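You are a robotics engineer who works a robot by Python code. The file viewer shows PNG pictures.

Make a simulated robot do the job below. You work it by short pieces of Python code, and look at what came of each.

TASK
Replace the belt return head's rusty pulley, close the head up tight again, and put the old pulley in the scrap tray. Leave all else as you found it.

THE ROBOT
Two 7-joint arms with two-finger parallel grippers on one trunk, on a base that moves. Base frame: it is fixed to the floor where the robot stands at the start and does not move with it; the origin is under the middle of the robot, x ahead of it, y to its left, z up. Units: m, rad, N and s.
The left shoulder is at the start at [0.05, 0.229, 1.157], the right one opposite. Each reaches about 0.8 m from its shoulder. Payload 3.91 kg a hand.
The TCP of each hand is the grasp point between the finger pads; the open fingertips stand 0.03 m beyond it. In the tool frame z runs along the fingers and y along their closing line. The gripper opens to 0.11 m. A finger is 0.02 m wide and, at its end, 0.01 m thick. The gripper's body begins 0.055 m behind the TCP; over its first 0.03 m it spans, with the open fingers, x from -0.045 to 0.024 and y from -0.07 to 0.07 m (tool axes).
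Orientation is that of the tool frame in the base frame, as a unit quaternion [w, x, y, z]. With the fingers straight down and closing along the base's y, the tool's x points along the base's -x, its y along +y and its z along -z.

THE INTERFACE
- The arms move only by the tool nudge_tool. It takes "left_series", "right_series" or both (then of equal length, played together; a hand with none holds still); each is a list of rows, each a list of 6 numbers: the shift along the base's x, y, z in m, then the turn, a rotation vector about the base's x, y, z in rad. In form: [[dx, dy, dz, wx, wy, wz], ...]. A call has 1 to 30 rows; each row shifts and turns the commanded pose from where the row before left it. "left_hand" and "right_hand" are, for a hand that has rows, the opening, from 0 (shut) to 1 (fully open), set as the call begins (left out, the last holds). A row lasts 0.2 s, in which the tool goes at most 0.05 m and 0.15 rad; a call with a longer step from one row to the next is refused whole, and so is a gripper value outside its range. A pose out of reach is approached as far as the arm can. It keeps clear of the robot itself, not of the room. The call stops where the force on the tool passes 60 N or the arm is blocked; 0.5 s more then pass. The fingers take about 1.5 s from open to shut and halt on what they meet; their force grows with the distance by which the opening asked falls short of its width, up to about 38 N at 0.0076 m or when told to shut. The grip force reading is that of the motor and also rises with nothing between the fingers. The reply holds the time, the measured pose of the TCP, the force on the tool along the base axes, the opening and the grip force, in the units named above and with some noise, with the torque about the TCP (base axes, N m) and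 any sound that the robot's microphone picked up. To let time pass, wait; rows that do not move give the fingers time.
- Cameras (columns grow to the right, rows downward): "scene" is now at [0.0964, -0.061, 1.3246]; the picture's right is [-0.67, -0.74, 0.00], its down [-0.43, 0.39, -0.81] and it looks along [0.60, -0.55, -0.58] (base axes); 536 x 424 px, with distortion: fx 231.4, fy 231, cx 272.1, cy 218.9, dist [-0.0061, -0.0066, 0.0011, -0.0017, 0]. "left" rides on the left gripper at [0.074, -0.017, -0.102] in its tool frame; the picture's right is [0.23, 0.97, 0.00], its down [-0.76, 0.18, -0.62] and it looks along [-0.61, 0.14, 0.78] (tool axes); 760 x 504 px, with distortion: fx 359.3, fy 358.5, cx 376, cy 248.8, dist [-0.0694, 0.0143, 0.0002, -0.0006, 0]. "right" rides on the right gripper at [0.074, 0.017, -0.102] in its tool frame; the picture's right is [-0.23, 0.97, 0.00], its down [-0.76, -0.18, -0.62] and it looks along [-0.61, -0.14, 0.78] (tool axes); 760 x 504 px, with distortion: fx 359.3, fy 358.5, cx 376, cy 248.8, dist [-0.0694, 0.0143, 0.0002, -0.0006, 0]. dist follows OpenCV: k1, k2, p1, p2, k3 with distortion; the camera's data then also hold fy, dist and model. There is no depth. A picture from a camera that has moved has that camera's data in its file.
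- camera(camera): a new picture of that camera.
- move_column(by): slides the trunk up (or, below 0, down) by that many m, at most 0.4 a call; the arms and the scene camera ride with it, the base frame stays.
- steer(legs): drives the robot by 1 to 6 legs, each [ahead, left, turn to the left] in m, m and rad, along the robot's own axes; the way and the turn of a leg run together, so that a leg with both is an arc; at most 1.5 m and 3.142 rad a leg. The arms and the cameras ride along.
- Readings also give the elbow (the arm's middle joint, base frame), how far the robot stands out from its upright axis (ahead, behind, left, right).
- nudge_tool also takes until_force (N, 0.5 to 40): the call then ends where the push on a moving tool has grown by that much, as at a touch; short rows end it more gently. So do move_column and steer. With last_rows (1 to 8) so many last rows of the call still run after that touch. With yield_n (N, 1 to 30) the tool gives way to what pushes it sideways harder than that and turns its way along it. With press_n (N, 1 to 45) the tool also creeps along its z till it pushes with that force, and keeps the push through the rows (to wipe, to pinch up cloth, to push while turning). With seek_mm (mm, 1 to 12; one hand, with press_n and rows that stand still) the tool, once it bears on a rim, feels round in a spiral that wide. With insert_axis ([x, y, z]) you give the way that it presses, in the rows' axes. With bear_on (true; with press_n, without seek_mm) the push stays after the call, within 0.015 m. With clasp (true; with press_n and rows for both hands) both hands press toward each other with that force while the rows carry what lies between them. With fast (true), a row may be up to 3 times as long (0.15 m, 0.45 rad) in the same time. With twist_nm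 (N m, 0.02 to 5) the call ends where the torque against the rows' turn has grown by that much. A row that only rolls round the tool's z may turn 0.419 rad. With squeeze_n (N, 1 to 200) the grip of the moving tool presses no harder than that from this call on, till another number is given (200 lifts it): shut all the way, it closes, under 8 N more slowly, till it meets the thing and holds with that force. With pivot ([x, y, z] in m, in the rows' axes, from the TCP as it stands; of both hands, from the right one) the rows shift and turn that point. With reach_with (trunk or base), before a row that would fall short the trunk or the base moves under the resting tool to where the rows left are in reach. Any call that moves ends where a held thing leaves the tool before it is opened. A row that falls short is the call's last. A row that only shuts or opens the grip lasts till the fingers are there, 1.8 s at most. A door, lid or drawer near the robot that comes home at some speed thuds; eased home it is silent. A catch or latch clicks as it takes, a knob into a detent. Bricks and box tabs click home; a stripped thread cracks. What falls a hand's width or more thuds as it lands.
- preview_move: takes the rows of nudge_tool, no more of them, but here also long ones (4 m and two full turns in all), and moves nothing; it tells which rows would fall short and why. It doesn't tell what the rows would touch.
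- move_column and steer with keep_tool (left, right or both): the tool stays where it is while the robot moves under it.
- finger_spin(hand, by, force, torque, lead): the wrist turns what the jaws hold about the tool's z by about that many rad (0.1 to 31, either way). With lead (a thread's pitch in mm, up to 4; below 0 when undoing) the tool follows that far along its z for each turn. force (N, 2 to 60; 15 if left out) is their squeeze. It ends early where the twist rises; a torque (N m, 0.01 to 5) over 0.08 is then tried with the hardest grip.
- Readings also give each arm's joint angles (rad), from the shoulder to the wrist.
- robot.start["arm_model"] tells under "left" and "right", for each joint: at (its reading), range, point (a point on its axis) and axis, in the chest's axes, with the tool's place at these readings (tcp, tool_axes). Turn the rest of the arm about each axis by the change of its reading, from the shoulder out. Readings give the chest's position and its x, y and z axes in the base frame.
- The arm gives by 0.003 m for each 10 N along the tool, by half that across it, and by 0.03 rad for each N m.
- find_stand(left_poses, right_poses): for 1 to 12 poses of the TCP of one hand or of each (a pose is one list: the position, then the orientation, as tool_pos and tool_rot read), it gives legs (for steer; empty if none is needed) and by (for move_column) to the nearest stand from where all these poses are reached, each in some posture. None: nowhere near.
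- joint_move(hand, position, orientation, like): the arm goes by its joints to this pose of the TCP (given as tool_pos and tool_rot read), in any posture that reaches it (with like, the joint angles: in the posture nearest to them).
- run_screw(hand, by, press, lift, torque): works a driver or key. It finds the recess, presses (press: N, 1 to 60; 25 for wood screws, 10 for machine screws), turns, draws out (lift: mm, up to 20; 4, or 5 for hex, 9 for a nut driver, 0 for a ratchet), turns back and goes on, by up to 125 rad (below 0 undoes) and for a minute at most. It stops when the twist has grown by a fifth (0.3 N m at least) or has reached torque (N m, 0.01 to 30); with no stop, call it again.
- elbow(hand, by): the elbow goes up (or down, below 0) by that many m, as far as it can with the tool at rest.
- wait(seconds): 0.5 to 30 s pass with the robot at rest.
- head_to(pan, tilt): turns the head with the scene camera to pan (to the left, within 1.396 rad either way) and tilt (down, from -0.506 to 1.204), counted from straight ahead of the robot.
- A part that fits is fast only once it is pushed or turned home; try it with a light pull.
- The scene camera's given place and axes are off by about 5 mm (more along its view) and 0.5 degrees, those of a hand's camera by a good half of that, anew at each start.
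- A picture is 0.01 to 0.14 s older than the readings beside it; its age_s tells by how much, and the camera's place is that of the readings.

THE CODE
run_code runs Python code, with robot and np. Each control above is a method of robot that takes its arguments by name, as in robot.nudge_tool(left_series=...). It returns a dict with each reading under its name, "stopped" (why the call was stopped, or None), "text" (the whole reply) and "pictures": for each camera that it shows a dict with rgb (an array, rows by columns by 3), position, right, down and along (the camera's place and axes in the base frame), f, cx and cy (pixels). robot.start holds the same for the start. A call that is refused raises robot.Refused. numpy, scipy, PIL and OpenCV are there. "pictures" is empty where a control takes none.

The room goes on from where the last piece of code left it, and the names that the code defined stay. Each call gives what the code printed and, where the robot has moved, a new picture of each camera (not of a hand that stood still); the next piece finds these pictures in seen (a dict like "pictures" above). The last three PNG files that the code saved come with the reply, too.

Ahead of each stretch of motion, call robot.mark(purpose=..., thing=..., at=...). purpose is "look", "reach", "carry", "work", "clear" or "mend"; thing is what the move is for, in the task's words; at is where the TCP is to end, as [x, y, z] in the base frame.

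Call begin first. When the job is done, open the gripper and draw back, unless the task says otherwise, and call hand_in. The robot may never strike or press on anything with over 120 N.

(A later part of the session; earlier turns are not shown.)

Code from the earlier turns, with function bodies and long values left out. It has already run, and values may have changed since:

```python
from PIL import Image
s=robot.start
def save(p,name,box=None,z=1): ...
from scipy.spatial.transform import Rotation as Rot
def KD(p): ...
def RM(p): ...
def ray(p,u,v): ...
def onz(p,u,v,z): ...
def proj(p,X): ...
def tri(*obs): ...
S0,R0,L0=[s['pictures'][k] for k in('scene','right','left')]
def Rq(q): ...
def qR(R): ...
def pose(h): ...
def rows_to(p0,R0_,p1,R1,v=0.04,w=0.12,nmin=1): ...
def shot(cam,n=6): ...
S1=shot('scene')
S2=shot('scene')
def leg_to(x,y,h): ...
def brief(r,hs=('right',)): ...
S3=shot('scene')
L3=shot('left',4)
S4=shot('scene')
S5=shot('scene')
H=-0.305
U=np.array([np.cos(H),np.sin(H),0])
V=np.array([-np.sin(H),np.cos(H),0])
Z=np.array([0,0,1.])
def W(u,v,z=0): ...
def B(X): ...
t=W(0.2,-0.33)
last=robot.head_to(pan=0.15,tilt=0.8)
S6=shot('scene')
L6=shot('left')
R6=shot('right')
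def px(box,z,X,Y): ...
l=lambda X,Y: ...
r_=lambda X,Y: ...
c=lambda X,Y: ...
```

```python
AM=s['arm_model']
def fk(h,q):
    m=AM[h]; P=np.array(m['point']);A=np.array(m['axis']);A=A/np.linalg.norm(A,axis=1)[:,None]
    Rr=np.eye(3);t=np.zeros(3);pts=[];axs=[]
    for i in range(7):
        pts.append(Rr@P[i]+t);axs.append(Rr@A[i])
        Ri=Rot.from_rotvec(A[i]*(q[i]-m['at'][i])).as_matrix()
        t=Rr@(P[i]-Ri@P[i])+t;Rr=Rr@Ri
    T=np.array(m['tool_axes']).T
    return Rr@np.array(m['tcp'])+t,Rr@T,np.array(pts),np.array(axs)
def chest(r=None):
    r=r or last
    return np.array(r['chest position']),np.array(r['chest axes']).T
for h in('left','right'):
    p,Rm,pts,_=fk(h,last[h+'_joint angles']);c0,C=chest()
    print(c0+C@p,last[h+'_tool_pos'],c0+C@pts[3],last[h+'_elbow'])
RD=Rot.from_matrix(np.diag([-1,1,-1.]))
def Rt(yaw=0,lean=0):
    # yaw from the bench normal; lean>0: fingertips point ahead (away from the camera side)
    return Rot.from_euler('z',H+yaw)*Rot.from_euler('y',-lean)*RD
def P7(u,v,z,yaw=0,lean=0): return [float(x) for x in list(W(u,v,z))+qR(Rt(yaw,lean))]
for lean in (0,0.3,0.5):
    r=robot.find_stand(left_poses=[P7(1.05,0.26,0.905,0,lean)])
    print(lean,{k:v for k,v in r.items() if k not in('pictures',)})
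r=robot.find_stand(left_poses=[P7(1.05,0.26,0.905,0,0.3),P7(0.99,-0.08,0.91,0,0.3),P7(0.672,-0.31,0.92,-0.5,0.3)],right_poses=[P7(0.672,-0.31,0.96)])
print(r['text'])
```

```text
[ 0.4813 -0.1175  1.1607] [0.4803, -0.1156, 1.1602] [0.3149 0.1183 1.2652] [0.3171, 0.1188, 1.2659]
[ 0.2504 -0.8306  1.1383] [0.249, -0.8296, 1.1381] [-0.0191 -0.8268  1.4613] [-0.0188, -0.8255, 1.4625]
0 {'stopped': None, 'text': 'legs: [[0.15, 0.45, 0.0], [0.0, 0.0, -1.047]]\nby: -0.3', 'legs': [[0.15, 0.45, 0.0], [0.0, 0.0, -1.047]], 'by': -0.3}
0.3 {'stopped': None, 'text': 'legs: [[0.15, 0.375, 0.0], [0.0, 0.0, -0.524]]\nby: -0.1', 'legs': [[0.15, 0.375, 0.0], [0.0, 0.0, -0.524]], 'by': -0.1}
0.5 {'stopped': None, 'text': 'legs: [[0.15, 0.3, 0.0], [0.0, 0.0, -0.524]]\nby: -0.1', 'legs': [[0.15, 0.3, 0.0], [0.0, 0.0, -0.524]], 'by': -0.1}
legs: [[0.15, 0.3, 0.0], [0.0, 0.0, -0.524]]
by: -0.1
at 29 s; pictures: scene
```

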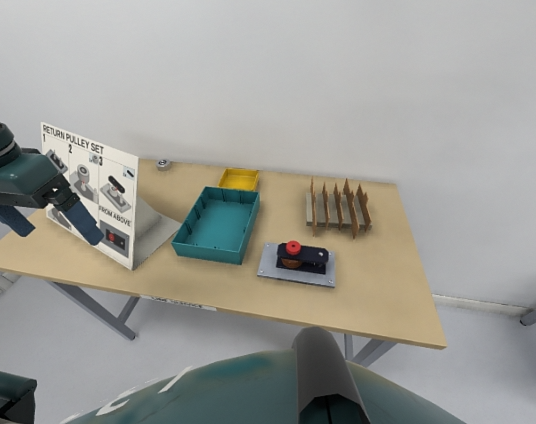

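```python
from scipy.spatial.transform import Slerp
def path(h,wps,vmax=0.04,wmax=0.12,blend=0.04,start=None):
    """wps: list of (pos, Rot); rounded corners, eased ends"""
    p0,R0_=start or pose(h)
    P=[p0]+[np.array(w[0],float) for w in wps]; Rs=[R0_]+[w[1] for w in wps]
    L=[max(np.linalg.norm(P[i+1]-P[i])/vmax,(Rs[i+1]*Rs[i].inv()).magnitude()/wmax,1e-3) for i in range(len(wps))]
    T=np.r_[0,np.cumsum(L)]; sl=Slerp(T,Rot.concatenate(Rs)); P=np.array(P)
    lin=lambda t:np.array([np.interp(t,T,P[:,k]) for k in range(3)])
    def at(t):
        for i in range(1,len(T)-1):
            b=min(blend/vmax,L[i-1]/2,L[i]/2)
            if abs(t-T[i])<b:
                a=(t-T[i]+b)/(2*b)
                return (1-a)**2*lin(T[i]-b)+2*a*(1-a)*P[i]+a*a*lin(T[i]+b)
        return lin(t)
    n=max(2,int(np.ceil(T[-1]+1.6)))
    w=np.ones(n); w[0]=w[-1]=0.4
    if n>3: w[1]=w[-2]=0.8
    ts=np.minimum(np.r_[0,np.cumsum(w)]/w.sum()*T[-1],T[-1])
    return [[float(x) for x in np.r_[at(ts[i+1])-at(ts[i]),(sl(ts[i+1])*sl(ts[i]).inv()).as_rotvec()]] for i in range(n)]
def tell(h,r=None):
    r=r or last
    R=Rq(r[h+'_tool_rot']); e=(Rot.from_euler('z',-H)*R*RD.inv()).as_euler('ZYX')
    print(h,'uvz',B(r[h+'_tool_pos']),'yaw,lean,roll',e*[1,-1,1],'F(uvz)',B(r[h+'_ft_force']).round(1),'T',B(r[h+'_ft_torque']).round(2),'w',r[h+'_grip_width'],r[h+'_grip_force'],'\n   q',r[h+'_joint angles'],'elbow',B(r[h+'_elbow']),'t',r['time'],'stopped',r['stopped'])
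    known=('time','left_','right_','trunk travel','robot x','stands out','chest ','head pan')
    for l in r['text'].split('\n'):
        if not l.startswith(known): print('  >',l)
def go(h,wps,grip=None,vmax=0.04,wmax=0.12,blend=0.04,check=True,**kw):
    global last
    rows=path(h,wps,vmax,wmax,blend)
    if check:
        t=robot.preview_move(**{h+'_series':rows})['text']
        if 'every row is in reach' not in t: print(t); raise RuntimeError('reach')
    a={h+'_series':rows}
    if grip is not None: a[h+'_hand']=grip/0.11
    last=robot.nudge_tool(**a,**kw); tell(h); return last
print(robot.camera(camera='right').keys())
robot.mark(purpose="reach",thing="red thumb nut of the belt return head",at=list(W(0.672,-0.31,0.958)))
go('right',[(W(0.672,-0.31,1.015),Rt(np.pi/2))],grip=0.065)
R7=shot('right')
save(R7,'a.png',(130,0,630,340),3)
```

```text
dict_keys(['stopped', 'text', 'taken', 'pictures'])
right uvz [ 0.6721 -0.3101  1.0147] yaw,lean,roll [ 1.572   0.0032 -0.0024] F(uvz) [-0.9 -0.5 -0.2] T [ 0.06  0.02 -0.01] w 0.0654 0.1 
   q [1.419, 0.173, -1.536, 1.408, 1.422, -1.553, -0.325] elbow [ 0.5556 -0.5865  1.2131] t 34.7 stopped None
  > right joints allow a turn about the tool's z of: [3.316, -2.618]
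at 35 s; pictures: scene, right, a.png
```

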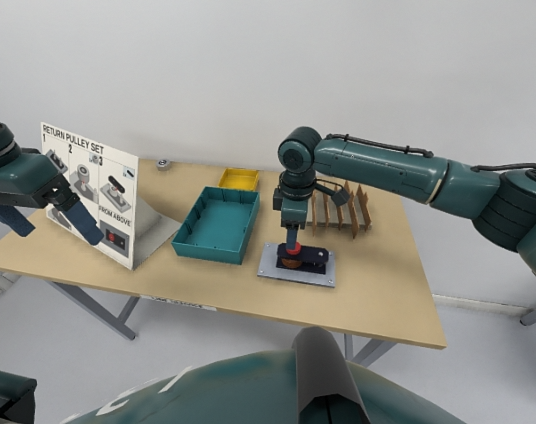

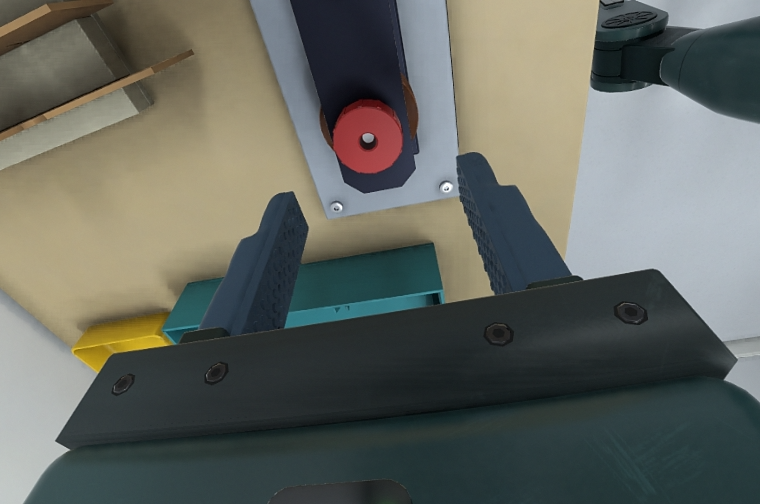

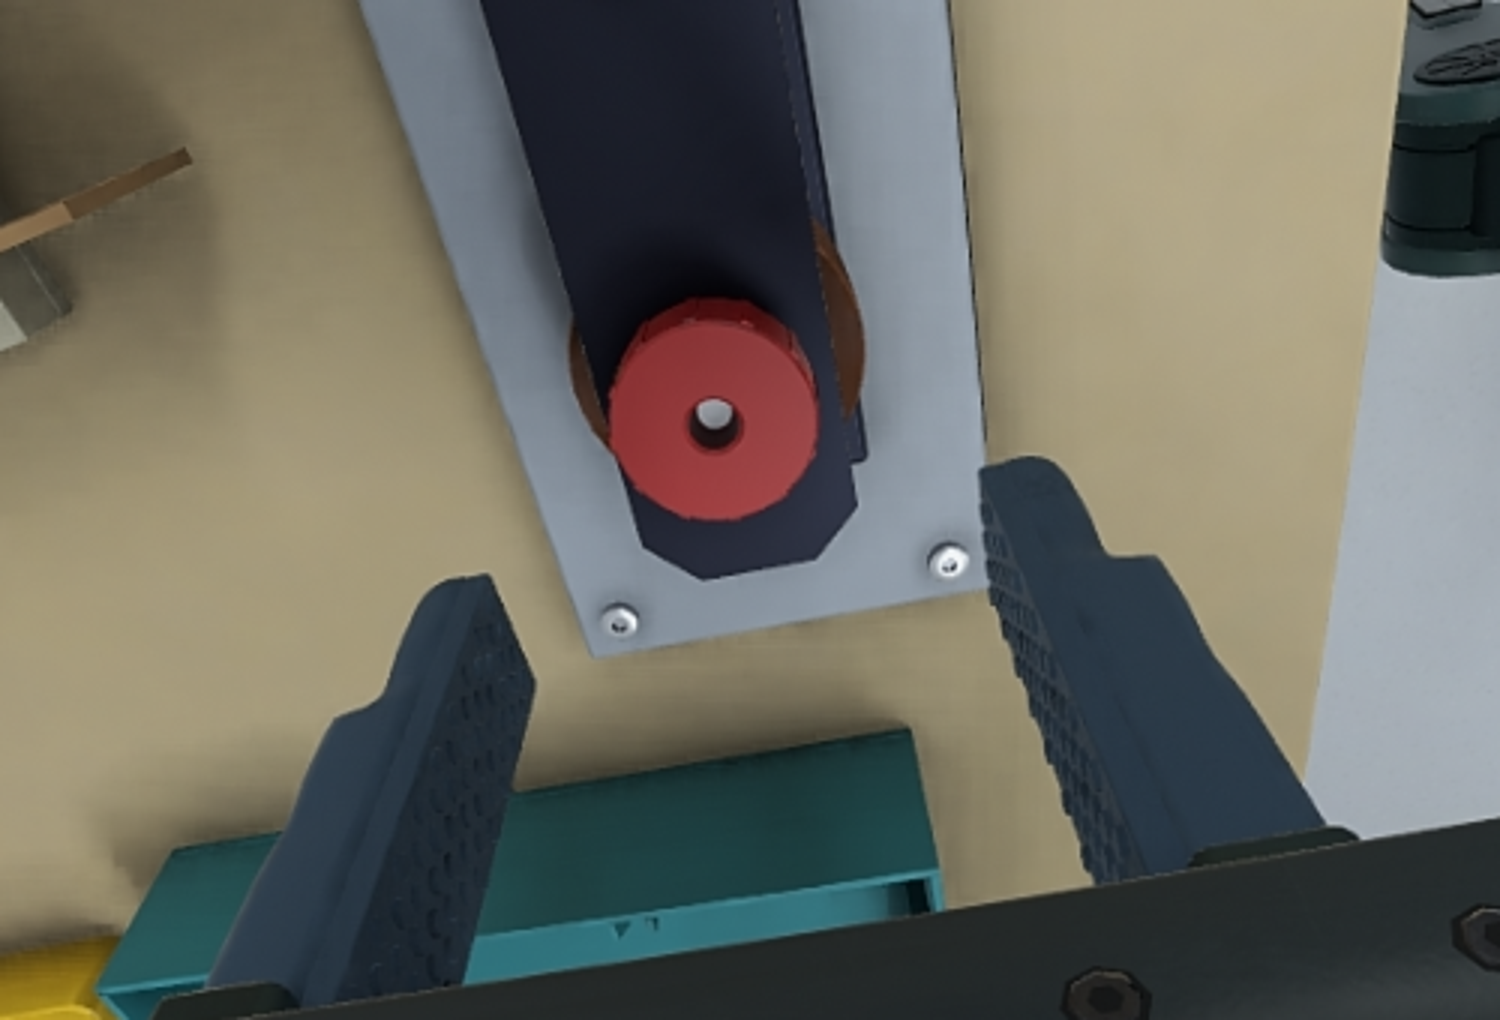

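```python
a=lambda X,Y:(R7,*px((130,0),3,X,Y))
for n,o in dict(nut=(l(110,820),c(606,221),a(716,424)),sNL=(l(897,456),c(160,580),a(950,567)),sFL=(l(988,957),c(250,213),a(619,627)),plFL=(l(490,932),c(455,182),a(643,546))).items():
    X,e=tri(*o); print(n,B(X),np.round(e,4))
for z in(0.941,0.945): print(B(onz(*a(716,424),z)),np.linalg.norm(onz(*a(611,430),z)-onz(*a(817,408),z)))
def tool2w(h,x,r=None):
    r=r or last
    return np.array(r[h+'_tool_pos'])+Rq(r[h+'_tool_rot']).apply(x)
def w2tool(h,X,r=None):
    r=r or last
    return Rq(r[h+'_tool_rot']).inv().apply(np.array(X)-r[h+'_tool_pos'])
r7=last
w=0.0654
for x in(0.01,-0.01):
  for y in(-w/2,w/2):
    print(x,y,(proj(R7,tool2w('right',[x,y,0.03]))+0.5-[130,0])*3)
print(w2tool('right',R7['position']))
def enh(p,name,box,z,g=0.6):
    im=(p['rgb'] if isinstance(p,dict) else p)[box[1]:box[3],box[0]:box[2]].astype(float)/255
    im=(np.clip(im**g,0,1)*255).astype(np.uint8)
    Image.fromarray(im).resize((int(im.shape[1]*z),int(im.shape[0]*z)),Image.BICUBIC).save(name)
enh(R7,'a.png',(250,90,510,260),6)
enh(R6,'b.png',(210,130,560,260),4.5)
```

```text
nut [ 0.6741 -0.3127  0.9417] [0.0013 0.0033 0.0023]
sNL [ 0.6312 -0.2379  0.876 ] [0.0024 0.0037 0.0021]
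sFL [ 0.7176 -0.2397  0.8768] [0.0019 0.0037 0.0024]
plFL [ 0.6964 -0.283   0.9209] [0.0012 0.003  0.0021]
[ 0.6737 -0.3149  0.941 ] 0.03486689341338214
[ 0.6733 -0.3164  0.945 ] 0.034069480184945634
0.01 -0.0327 [481.579  561.2425]
0.01 0.0327 [957.8231 460.3337]
-0.01 -0.0327 [530.6906 677.4236]
-0.01 0.0327 [972.7997 591.0913]
[ 0.0719  0.0176 -0.1015]
at 35 s; pictures: a.png, b.png
```

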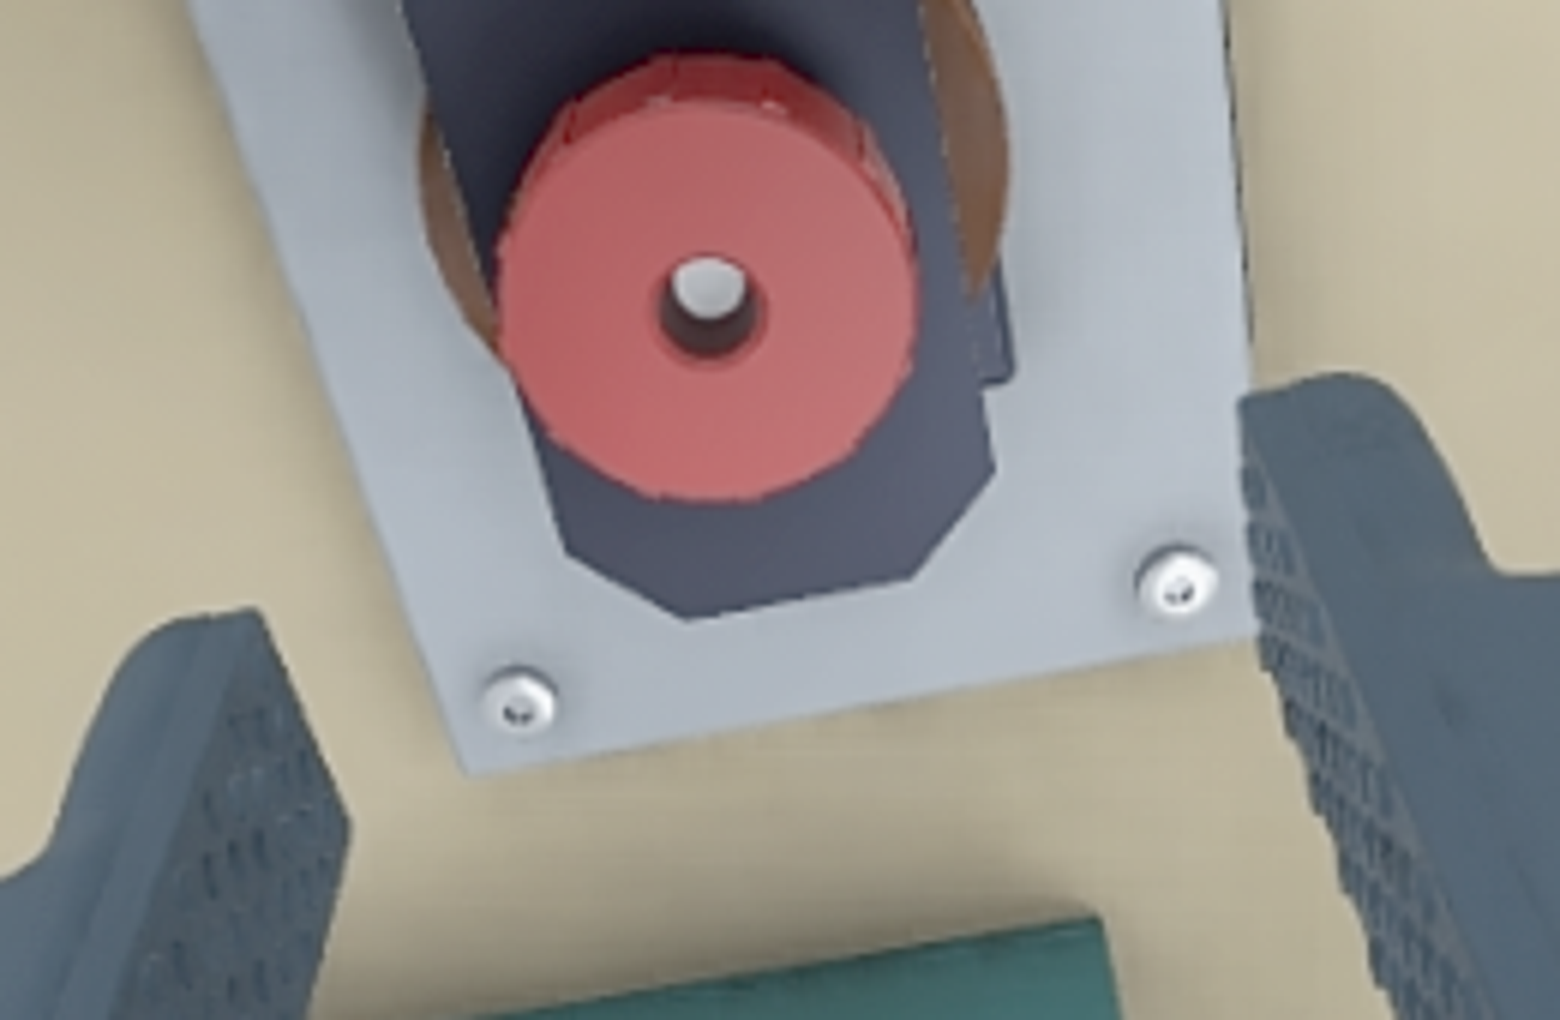

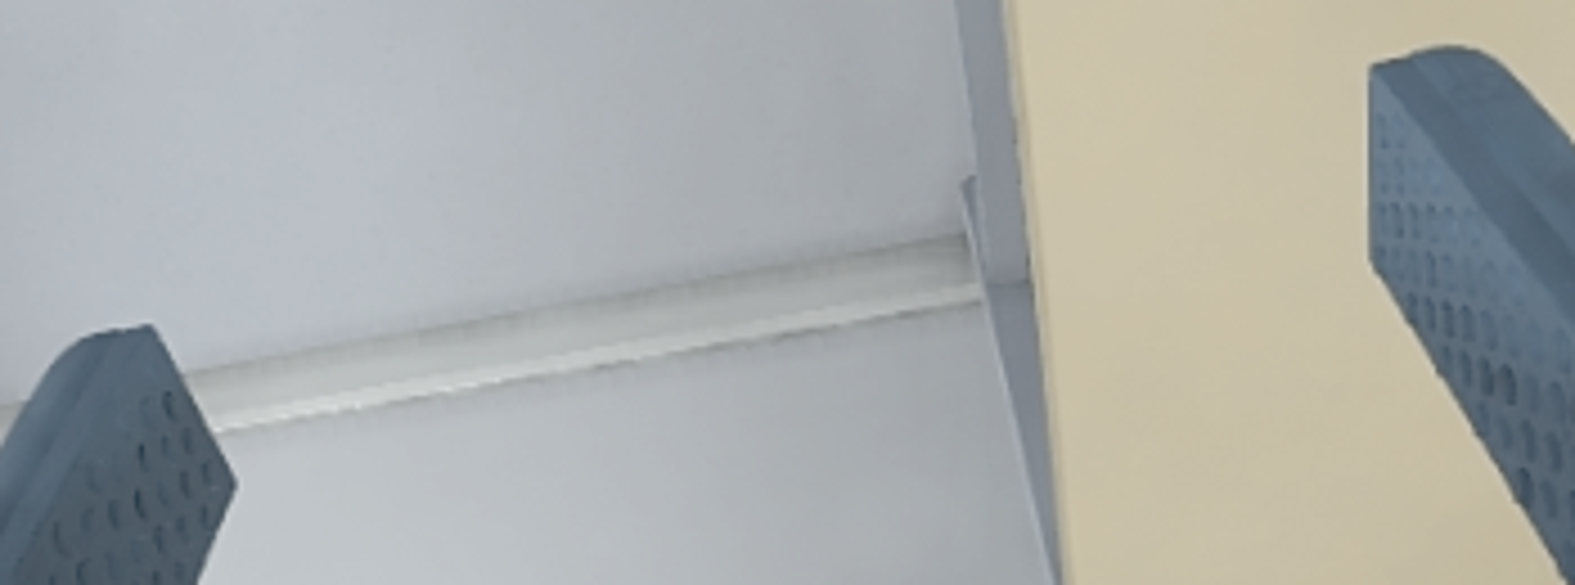

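```python
enh(L6,'a.png',(200,120,550,260),4.5)
from scipy.optimize import least_squares
MOUNT={}
for h,sg in(('right',1),('left',-1)):
    p=s['pictures'][h]
    print(w2tool(h,p['position'],s),(Rq(s[h+'_tool_rot']).inv().as_matrix()@RM(p)).T)
    al=np.array([-0.6073,-0.1416*sg,0.7817]);al/=np.linalg.norm(al)
    ri=np.array([al[1],-al[0],0]);ri/=np.linalg.norm(ri)
    MOUNT[h]=(np.array([0.0738,0.0172*sg,-0.1017]),np.array([ri,np.cross(al,ri),al]).T)
print(MOUNT)
def toolof(p,h):
    t,M=MOUNT[h]; R=Rot.from_matrix(RM(p)@M.T); return p['position']-R.apply(t),R
def ypr(R): return (Rot.from_euler('z',-H)*R*RD.inv()).as_euler('ZYX')*[1,-1,1]
for i in range(4):
    t,R=toolof(shot('right',1),'right'); print(B(t),ypr(R))
```

```text
[ 0.0738  0.0178 -0.1017] [[-0.2275  0.9738 -0.0001]
 [-0.7615 -0.178  -0.6233]
 [-0.6069 -0.1417  0.7819]]
[ 0.0737 -0.0172 -0.1009] [[ 0.2244  0.9745 -0.0002]
 [-0.7616  0.1751 -0.624 ]
 [-0.6081  0.1402  0.7814]]
{'right': (array([ 0.0738,  0.0172, -0.1017]), array([[-0.2271, -0.7613, -0.6073],
       [ 0.9739, -0.1775, -0.1416],
       [ 0.    , -0.6236,  0.7817]])), 'left': (array([ 0.0738, -0.0172, -0.1017]), array([[ 0.2271, -0.7613, -0.6073],
       [ 0.9739,  0.1775,  0.1416],
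       [ 0.    , -0.6236,  0.7817]]))}
[ 0.6712 -0.3082  1.0144] [1.575  0.0023 0.0006]
[ 0.6712 -0.3082  1.0144] [1.575  0.0023 0.0006]
[ 0.6712 -0.3082  1.0144] [1.575  0.0023 0.0006]
[ 0.6712 -0.3082  1.0144] [1.575  0.0023 0.0006]
at 35 s; pictures: a.png
```

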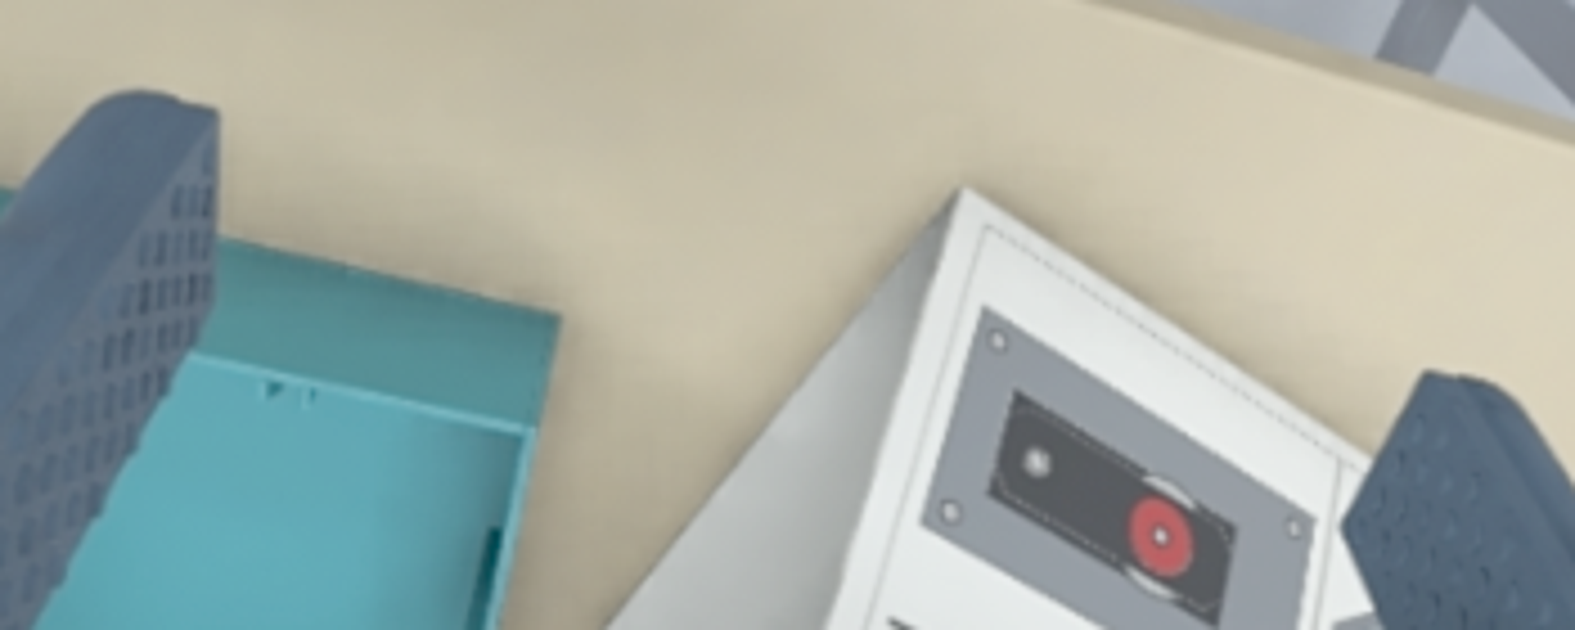

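```python
def pose(h): return toolof(robot.camera(camera=h)['pictures'][h],h)
for p in(S0,S1,S2,S3,S4,S5,S6): p['cam']='scene'
for p in(R0,R6,R7): p['cam']='right'
for p in(L0,L3,L6): p['cam']='left'
CAL={k:np.zeros(6) for k in('left','right','scene')}
def cal(p,d=None):
    d=CAL[p['cam']] if d is None else d
    M=RM(p); q=dict(p); q['position']=p['position']+M@d[:3]; M=M@Rot.from_rotvec(d[3:]).as_matrix()
    q['right'],q['down'],q['along']=M.T; return q
a6=lambda X,Y:(R7,*px((250,90),6,X,Y))
OBS=dict(nut=[l(110,820),c(606,221),a6(711,309)],sNL=[l(897,456),c(160,580),a6(1179,589)],sFL=[l(988,957),c(250,213),a6(518,710)],
 sNR=[r_(388,326),c(1132,718),(R0,*px((200,200),3,128,354))],sFR=[r_(230,836),c(1115,330)],pin=[r_(770,730),c(992,333)],
 plFR=[r_(625,862),c(1040,255)],plFL=[l(490,932),c(455,182),a6(566,553)],plFL2=[a6(688,622),l(540,873)],plNL2=[a6(913,577),l(497,725)],plNL=[a6(995,470),l(405,643)],
 bFL=[l(1085,1015),a6(468,777)])
# fingertip corners: (picture, width, sx, sy, u, v)
TIP=[(R7,0.0654,1,-1,*px((250,90),6,260,608)),(R7,0.0654,-1,-1,*px((250,90),6,351,820)),(R7,0.0654,1,1,*px((250,90),6,1238,400)),
(R6,0.11,1,-1,*px((210,130),4.5,152,323)),(R6,0.11,-1,-1,*px((210,130),4.5,237,484)),(R6,0.11,1,1,*px((210,130),4.5,1369,67)),(R6,0.11,-1,1,*px((210,130),4.5,1369,258)),
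(L6,0.1097,1,-1,*px((200,120),4.5,219,110)),(L6,0.1097,-1,-1,*px((200,120),4.5,216,300)),(L6,0.1097,1,1,*px((200,120),4.5,1426,370)),(L6,0.1097,-1,1,*px((200,120),4.5,1341,527))]
PRI=[]
def BA():
    global PT,FG
    names=list(OBS); X0=np.concatenate([tri(*[(cal(p),u,v) for p,u,v in OBS[n]])[0] for n in names])
    def f(x):
        d=dict(left=x[:6],right=x[6:12],scene=x[12:18]); g=x[18:21]; X=dict(zip(names,x[21:].reshape(-1,3))); res=[]
        for k,(sp,sr) in dict(left=(0.0017,0.0035),right=(0.0017,0.0035),scene=(0.004,0.006)).items(): res+=list(d[k][:3]/sp)+list(d[k][3:]/sr)
        res+=list(g/[0.001,0.0007,0.0007])
        cache={}
        def cc(p):
            if id(p) not in cache: cache[id(p)]=cal(p,d[p['cam']])
            return cache[id(p)]
        for n in names:
            for p,u,v in OBS[n]: res+=list((proj(cc(p),X[n])-[u,v])/0.6)
        for p,w,sx,sy,u,v in TIP:
            t,R=toolof(p,p['cam'])
            res+=list((proj(cc(p),t+R.apply([sx*(0.01+g[0]),sy*(w/2+g[1]),0.03+g[2]]))-[u,v])/0.6)
        for fn in PRI: res+=list(np.atleast_1d(fn(X)))
        return np.array(res)
    o=least_squares(f,np.r_[CAL['left'],CAL['right'],CAL['scene'],0,0,0,X0],x_scale=0.001,loss='soft_l1')
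    x=o.x; CAL.update(left=x[:6],right=x[6:12],scene=x[12:18]); FG=x[18:21]; PT=dict(zip(names,x[21:].reshape(-1,3)))
    print(CAL,FG,'rms',np.sqrt(np.mean(f(x)**2)))
    for n in names: print(n,B(PT[n]),[round(float(np.linalg.norm(proj(cal(p),PT[n])-[u,v])),1) for p,u,v in OBS[n]])
def samez(*ns): return lambda X:[(X[n][2]-X[ns[0]][2])/0.0003 for n in ns[1:]]
PRI=[samez('sNL','sFL','sNR','sFR'),samez('plFL','plFR','plFL2','plNL2','plNL')]
BA()
```

```text
{'left': array([-0.004 ,  0.0003,  0.0009,  0.0001,  0.0042, -0.002 ]), 'right': array([-0.0004,  0.    ,  0.0007, -0.0015, -0.0002,  0.    ]), 'scene': array([0.0018, 0.0015, 0.0044, 0.0005, 0.0055, 0.003 ])} [-0.0005  0.001  -0.0003] rms 0.6232762833402677
nut [ 0.6745 -0.3142  0.9409] [0.5, 0.7, 0.3]
sNL [ 0.633  -0.2408  0.8768] [1.0, 1.2, 0.2]
sFL [ 0.7187 -0.2422  0.8769] [0.2, 0.5, 0.1]
sNR [ 0.6299 -0.4178  0.8768] [0.4, 0.6, 0.4]
sFR [ 0.7163 -0.4187  0.8768] [0.2, 0.6]
pin [ 0.6731 -0.3857  0.9256] [0.1, 0.4]
plFR [ 0.6961 -0.3945  0.921 ] [0.1, 0.4]
plFL [ 0.697  -0.2848  0.921 ] [0.4, 0.1, 0.2]
plFL2 [ 0.6866 -0.2746  0.921 ] [0.5, 1.0]
plNL2 [ 0.6631 -0.2745  0.921 ] [0.3, 0.8]
plNL [ 0.6531 -0.2842  0.9209] [0.2, 0.8]
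bFL [ 0.7296 -0.2311  0.8729] [0.1, 0.1]
at 35 s; pictures: none, as the robot has not moved
```

```python
_shot=shot
def shot(cam,n=5):
    p=_shot(cam,n); p['cam']=cam; return p
def where(h):
    t,R=pose(h); print(h,'at',B(t),ypr(R)); return t,R
go('right',[(W(0.6745,-0.3142,0.9555),Rt(np.pi/2))],grip=0.052,vmax=0.018)
where('right')
R8=shot('right'); enh(R8,'a.png',(250,70,510,260),6)
print((proj(cal(R8),PT['nut'])+0.5-[250,70])*6)
```

```text
right uvz [ 0.6757 -0.3158  0.9561] yaw,lean,roll [1.5664 0.0012 0.0016] F(uvz) [0.2 0.2 0.4] T [-0.02  0.02  0.03] w 0.0525 0.0 
   q [1.34, 0.169, -1.607, 1.353, 1.367, -1.449, -0.351] elbow [ 0.5535 -0.5883  1.1858] t 36.1 stopped None
  > right joints allow a turn about the tool's z of: [3.84, -2.618]
right at [ 0.6757 -0.3157  0.9571] [1.5645 0.0016 0.0035]
[788.0498 866.4526]
at 36 s; pictures: scene, right, a.png
```

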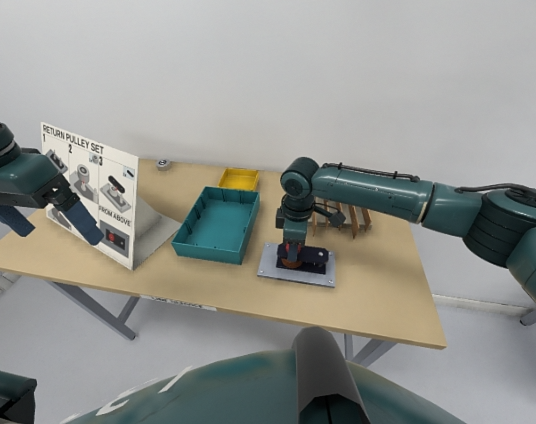

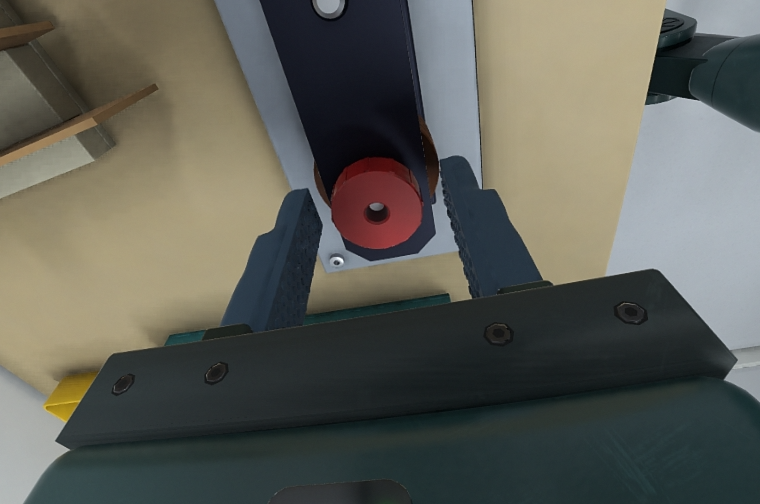

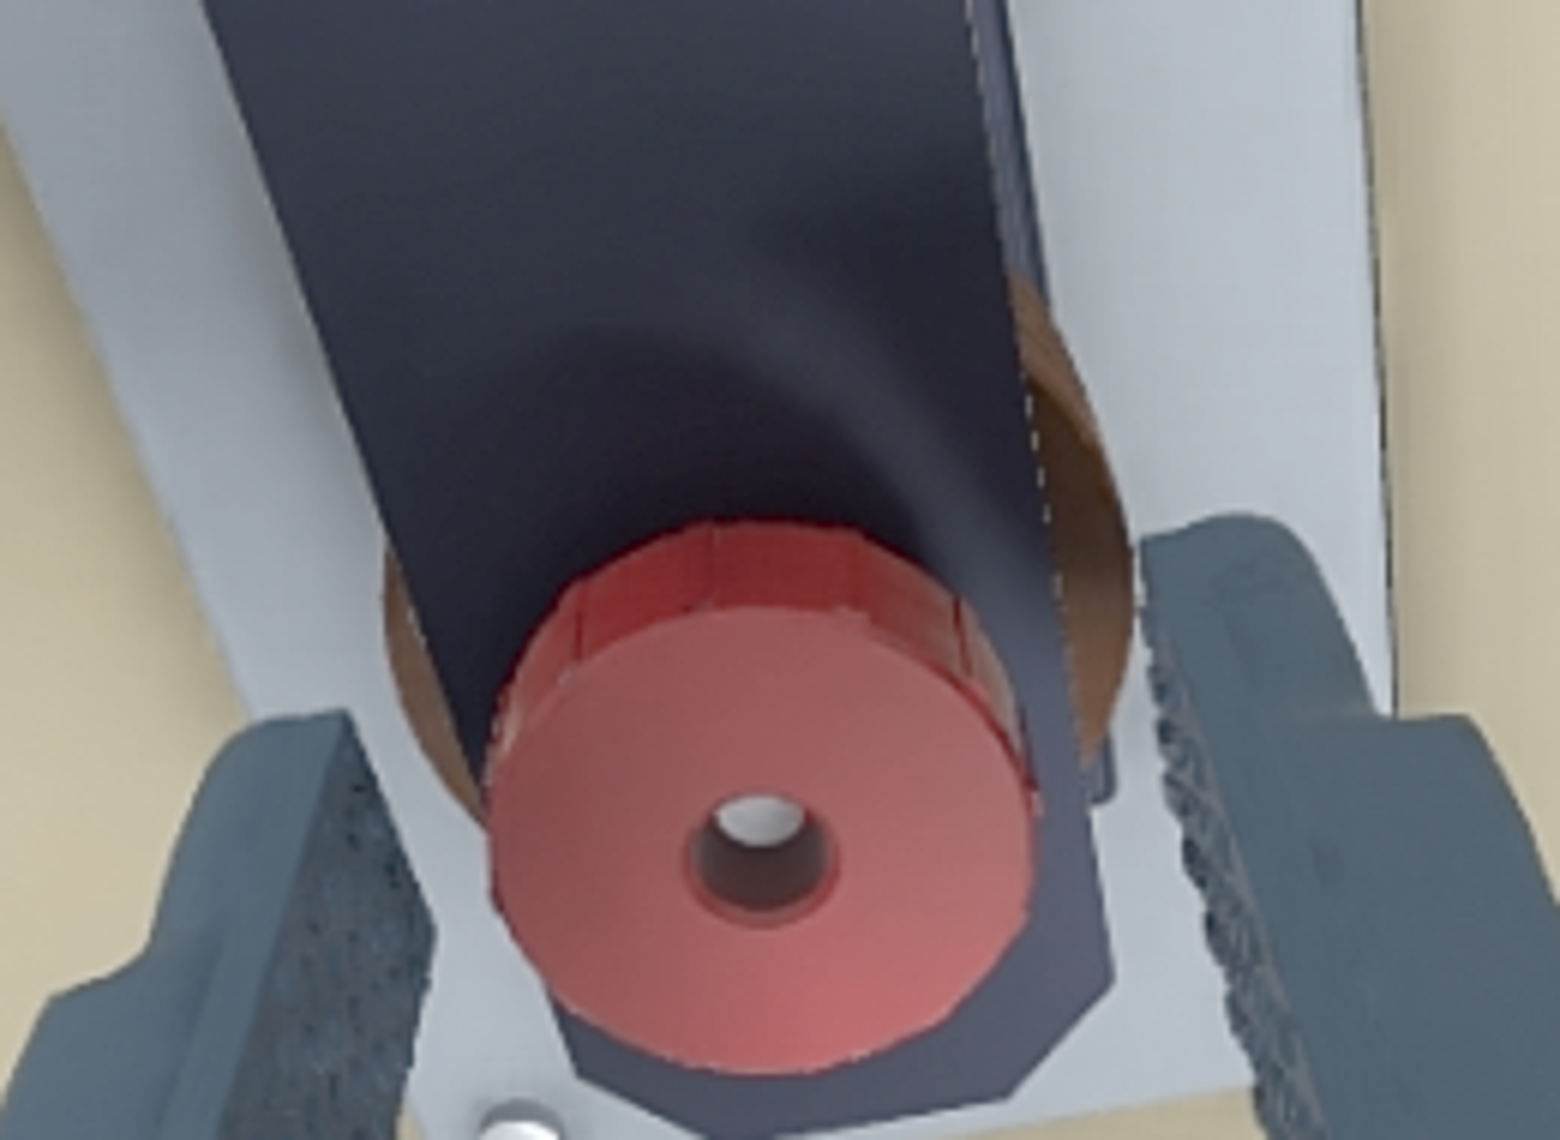

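```python
def redc(p):
    im=p['rgb'].astype(float); m=np.clip((im[...,0]/(im[...,1]+8)-1.0)/0.4,0,1)*(im[...,2]>0.85*im[...,1])
    m[:140]=0;m[260:]=0;m[:,:325]=0;m[:,430:]=0
    yy,xx=np.indices(m.shape); return (m*xx).sum()/m.sum(),(m*yy).sum()/m.sum()
t,R=toolof(last['pictures']['right'],'right') if last['pictures'] else pose('right'); print(last['pictures'].keys(),B(t),ypr(R))
for i in range(3):
    r=robot.wait(seconds=0.5); p=shot('right',1); t,R=toolof(p,'right')
    print(B(r['right_tool_pos']),ypr(Rq(r['right_tool_rot'])),'|',B(t),ypr(R),redc(p),r['chest position'],r['right_ft_force'])
print(redc(R8))
```

```text
dict_keys([]) [ 0.6757 -0.3157  0.9571] [1.5645 0.0016 0.0035]
[ 0.6758 -0.3156  0.9566] [1.5664 0.0012 0.0016] | [ 0.6758 -0.3157  0.9576] [1.5647 0.0021 0.0026] (np.float64(376.045079310283), np.float64(201.35020527934498)) [0.0914, -0.3772, 1.2581] [-0.2, -0.2, 0.6]
[ 0.6755 -0.3155  0.9562] [1.5664 0.0012 0.0016] | [ 0.6758 -0.3158  0.9576] [1.5647 0.002  0.0025] (np.float64(376.2457556002749), np.float64(201.44213243938256)) [0.0914, -0.3772, 1.2581] [-0.5, 0.4, 0.2]
[ 0.6755 -0.3155  0.9561] [1.5664 0.0012 0.0016] | [ 0.6758 -0.3158  0.9576] [1.5646 0.002  0.0026] (np.float64(376.2138910428062), np.float64(201.60611146457143)) [0.0914, -0.3772, 1.2581] [-0.2, 1.1, 0.1]
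(np.float64(376.07702644672844), np.float64(202.5188160086958))
at 38 s; pictures: scene
```

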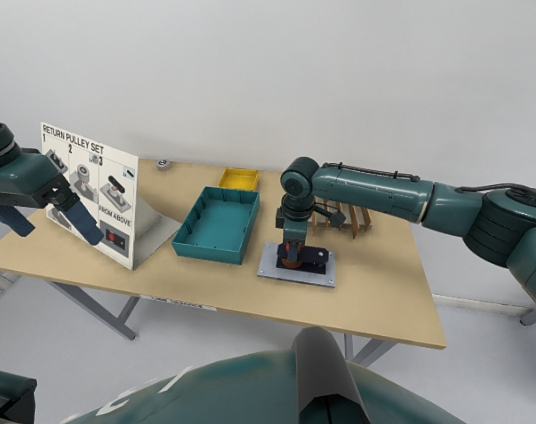

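```python
last=r
a8=lambda X,Y:(R8,*px((250,70),6,X,Y))
enh(R8,'a.png',(290,0,390,50),10)
enh(R8,'b.png',(300,220,460,290),9)
OBS['nut'].append(a8(762,858));OBS['plFL'].append(a8(578,1077));OBS['plNL2'].append(a8(1010,1098));OBS['plNL'].append(a8(1113,982))
TIP+=[(R8,0.0525,1,-1,*px((250,70),6,348,708)),(R8,0.0525,-1,-1,*px((250,70),6,437,925)),(R8,0.0525,1,1,*px((250,70),6,1139,540))]
BA()
```

```text
{'left': array([-0.0045,  0.0001,  0.0011, -0.0004,  0.0072, -0.0022]), 'right': array([ 0.0002,  0.0001,  0.0009, -0.0012, -0.004 , -0.0007]), 'scene': array([0.0017, 0.0012, 0.0023, 0.0004, 0.0057, 0.0036])} [-0.0006  0.001  -0.0003] rms 0.8855468137825274
nut [ 0.676  -0.314   0.9392] [0.3, 0.7, 2.9, 0.4]
sNL [ 0.6334 -0.2402  0.8757] [1.3, 1.2, 0.3]
sFL [ 0.7196 -0.2416  0.8757] [0.1, 0.4, 0.0]
sNR [ 0.6305 -0.4189  0.8758] [0.2, 0.5, 0.1]
sFR [ 0.7166 -0.42    0.8757] [0.3, 0.9]
pin [ 0.6739 -0.3863  0.9239] [0.2, 0.5]
plFR [ 0.6966 -0.3954  0.9196] [0.2, 0.5]
plFL [ 0.6985 -0.2845  0.9196] [0.2, 0.2, 1.9, 0.6]
plFL2 [ 0.6871 -0.274   0.9197] [0.4, 0.7]
plNL2 [ 0.664  -0.2739  0.9197] [0.7, 0.7, 1.3]
plNL [ 0.654  -0.2837  0.9195] [0.8, 0.6, 1.5]
bFL [ 0.7306 -0.2304  0.8716] [0.2, 0.1]
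at 38 s; pictures: a.png, b.png
```

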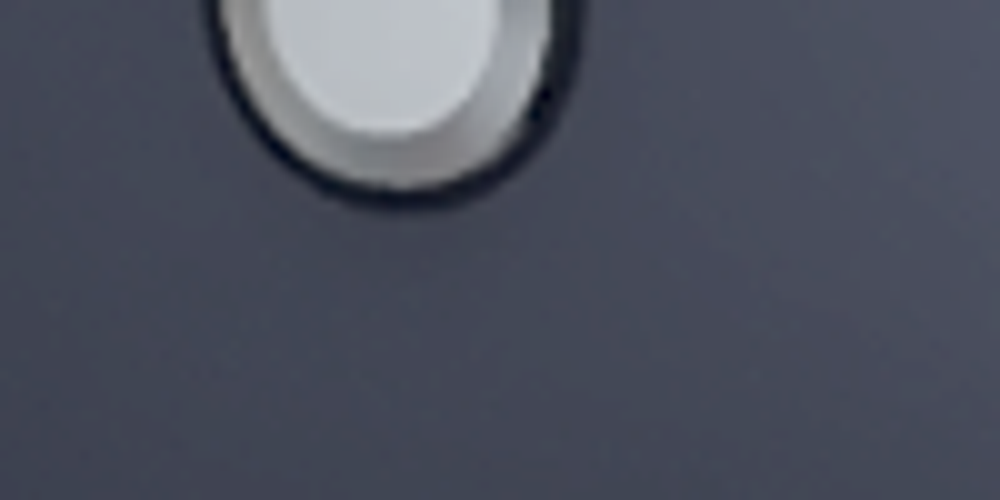

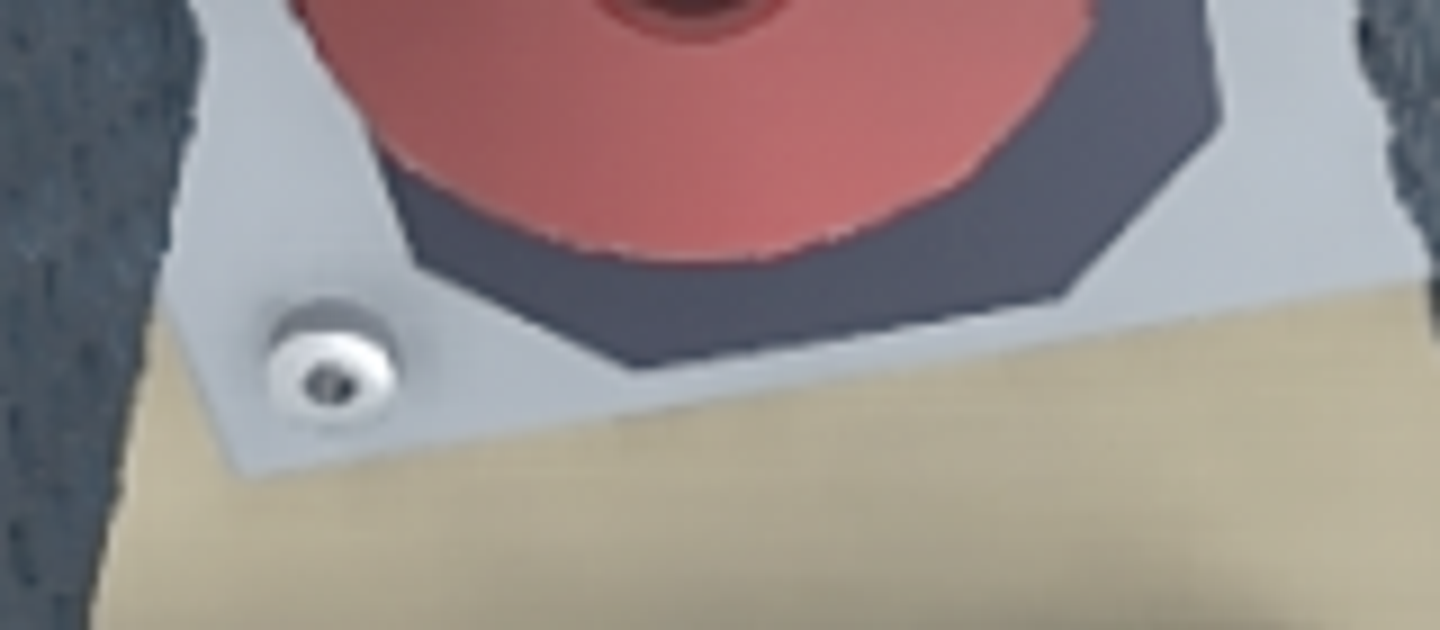

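```python
def nudge(h,d,rv=(0,0,0),n=1,grip=None,still=0,**kw):
    global last
    row=[float(x) for x in np.r_[W(*d),W(*rv)]/n]
    a={h+'_series':[row]*n+[[0.]*6]*still}
    if grip is not None: a[h+'_hand']=grip/0.11
    last=robot.nudge_tool(**a,**kw); tell(h); return last
nudge('right',(0.0003,0.0014,-0.003),n=2,grip=0.043)
robot.mark(purpose="work",thing="red thumb nut of the belt return head",at=list(W(0.676,-0.314,0.966)))
last=robot.finger_spin(hand='right',by=-12.6,force=25,torque=1.2,lead=-1.25); tell('right')
where('right')
R9=shot('right'); enh(R9,'a.png',(250,70,510,260),6)
```

```text
right uvz [ 0.6754 -0.3148  0.9532] yaw,lean,roll [1.5664 0.0012 0.0016] F(uvz) [0.1 0.3 0.2] T [-0.01  0.02  0.01] w 0.0433 0.0 
   q [1.333, 0.162, -1.609, 1.34, 1.361, -1.443, -0.354] elbow [ 0.5525 -0.5849  1.1852] t 38.2 stopped None
  > right joints allow a turn about the tool's z of: [3.84, -2.618]
right uvz [ 0.6761 -0.3154  0.9579] yaw,lean,roll [ 1.5992 -0.0052 -0.0036] F(uvz) [ 0.4 -0.5 -0.1] T [-0.03  0.04 -0.03] w 0.0519 0.2 
   q [1.037, 0.11, -1.164, 1.354, 0.965, -1.747, -0.51] elbow [ 0.5227 -0.5705  1.1066] t 70.6 stopped None
  > fingers rolled: -12.601
  > strokes: 6
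right at [ 0.6755 -0.3147  0.9579] [ 1.6003 -0.0043 -0.0023]
at 71 s; pictures: scene, a.png
```

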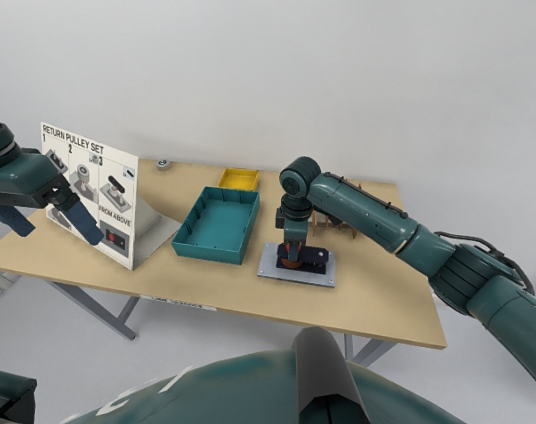

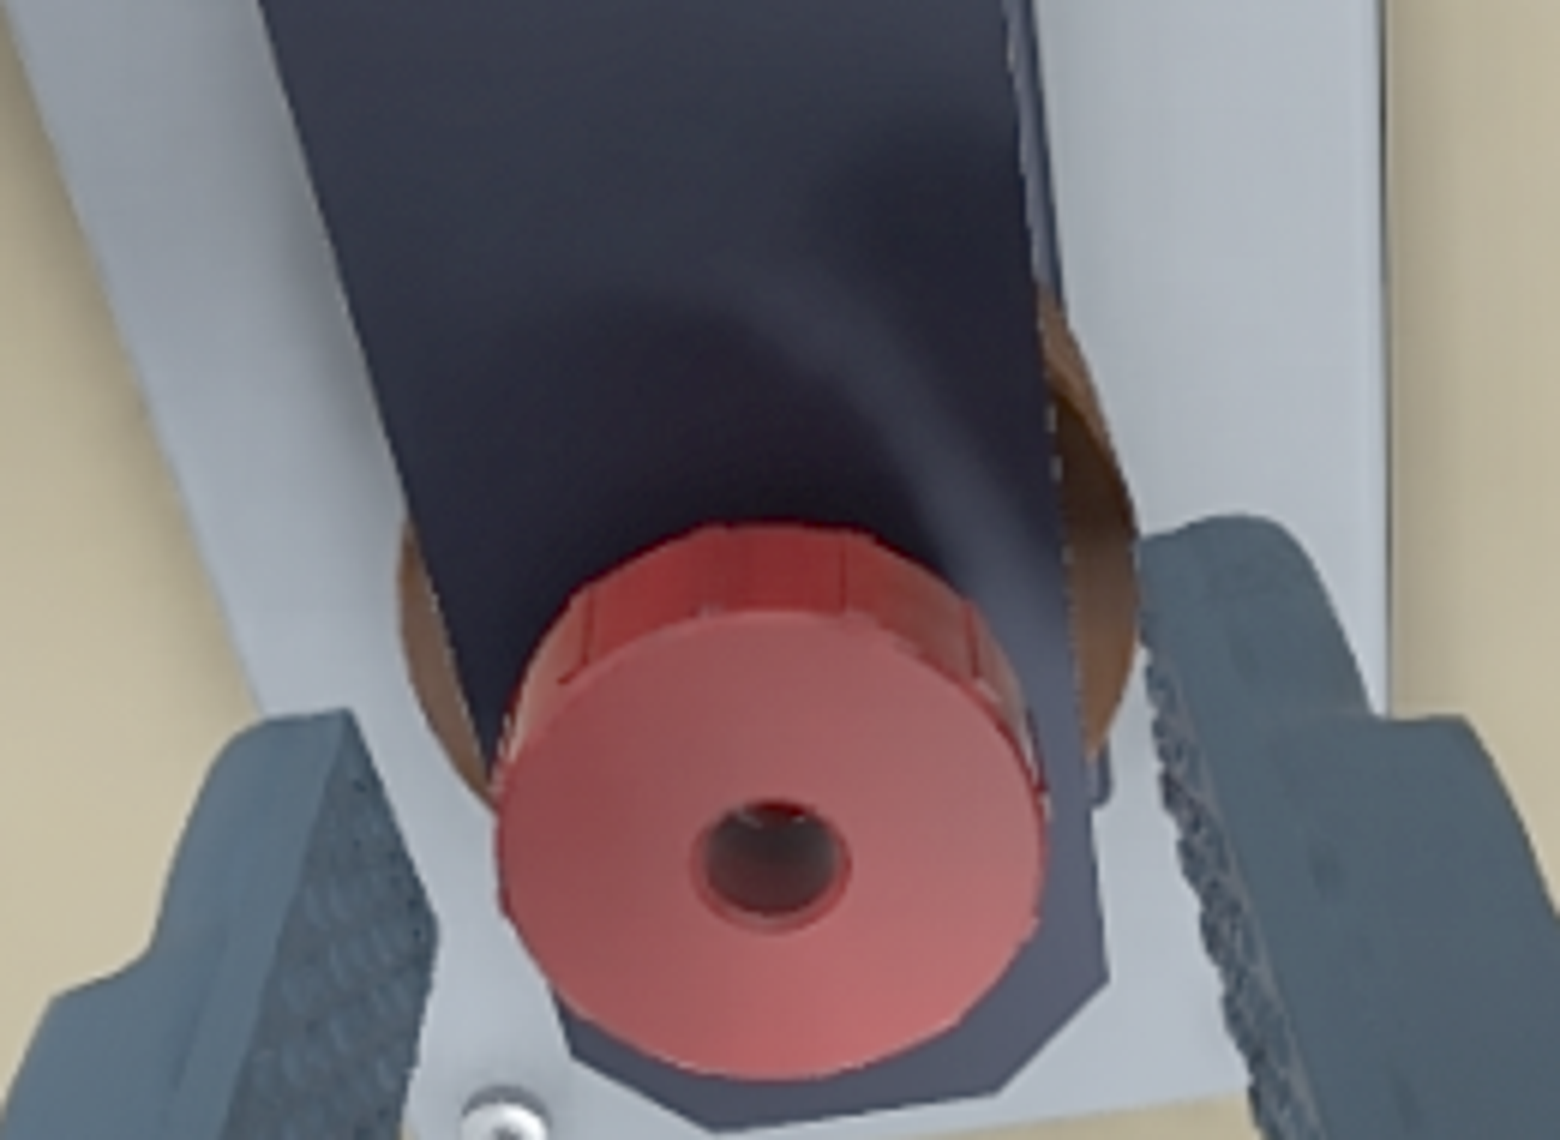

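```python
last=robot.finger_spin(hand='right',by=-31,force=20,lead=-1.25); tell('right')
where('right')
R10=shot('right'); enh(R10,'a.png',(250,70,510,260),6); save(R10,'b.png')
```

```text
right uvz [ 0.676  -0.315   0.9642] yaw,lean,roll [-2.4092  0.0011 -0.0043] F(uvz) [-0.7  0.6 -0.1] T [ 0.01  0.03 -0.01] w 0.034 18.7 
   q [1.173, 0.155, -1.342, 1.361, 1.157, -1.639, -2.712] elbow [ 0.541  -0.5821  1.1419] t 103.7 stopped it has come off its thread and is still held
  > fingers rolled: -14.835
  > strokes: 6
  > stopped: it has come off its thread and is still held
right at [ 0.6753 -0.3153  0.9646] [-2.4084  0.0004 -0.0037]
at 104 s; pictures: scene, right, a.png, b.png
```

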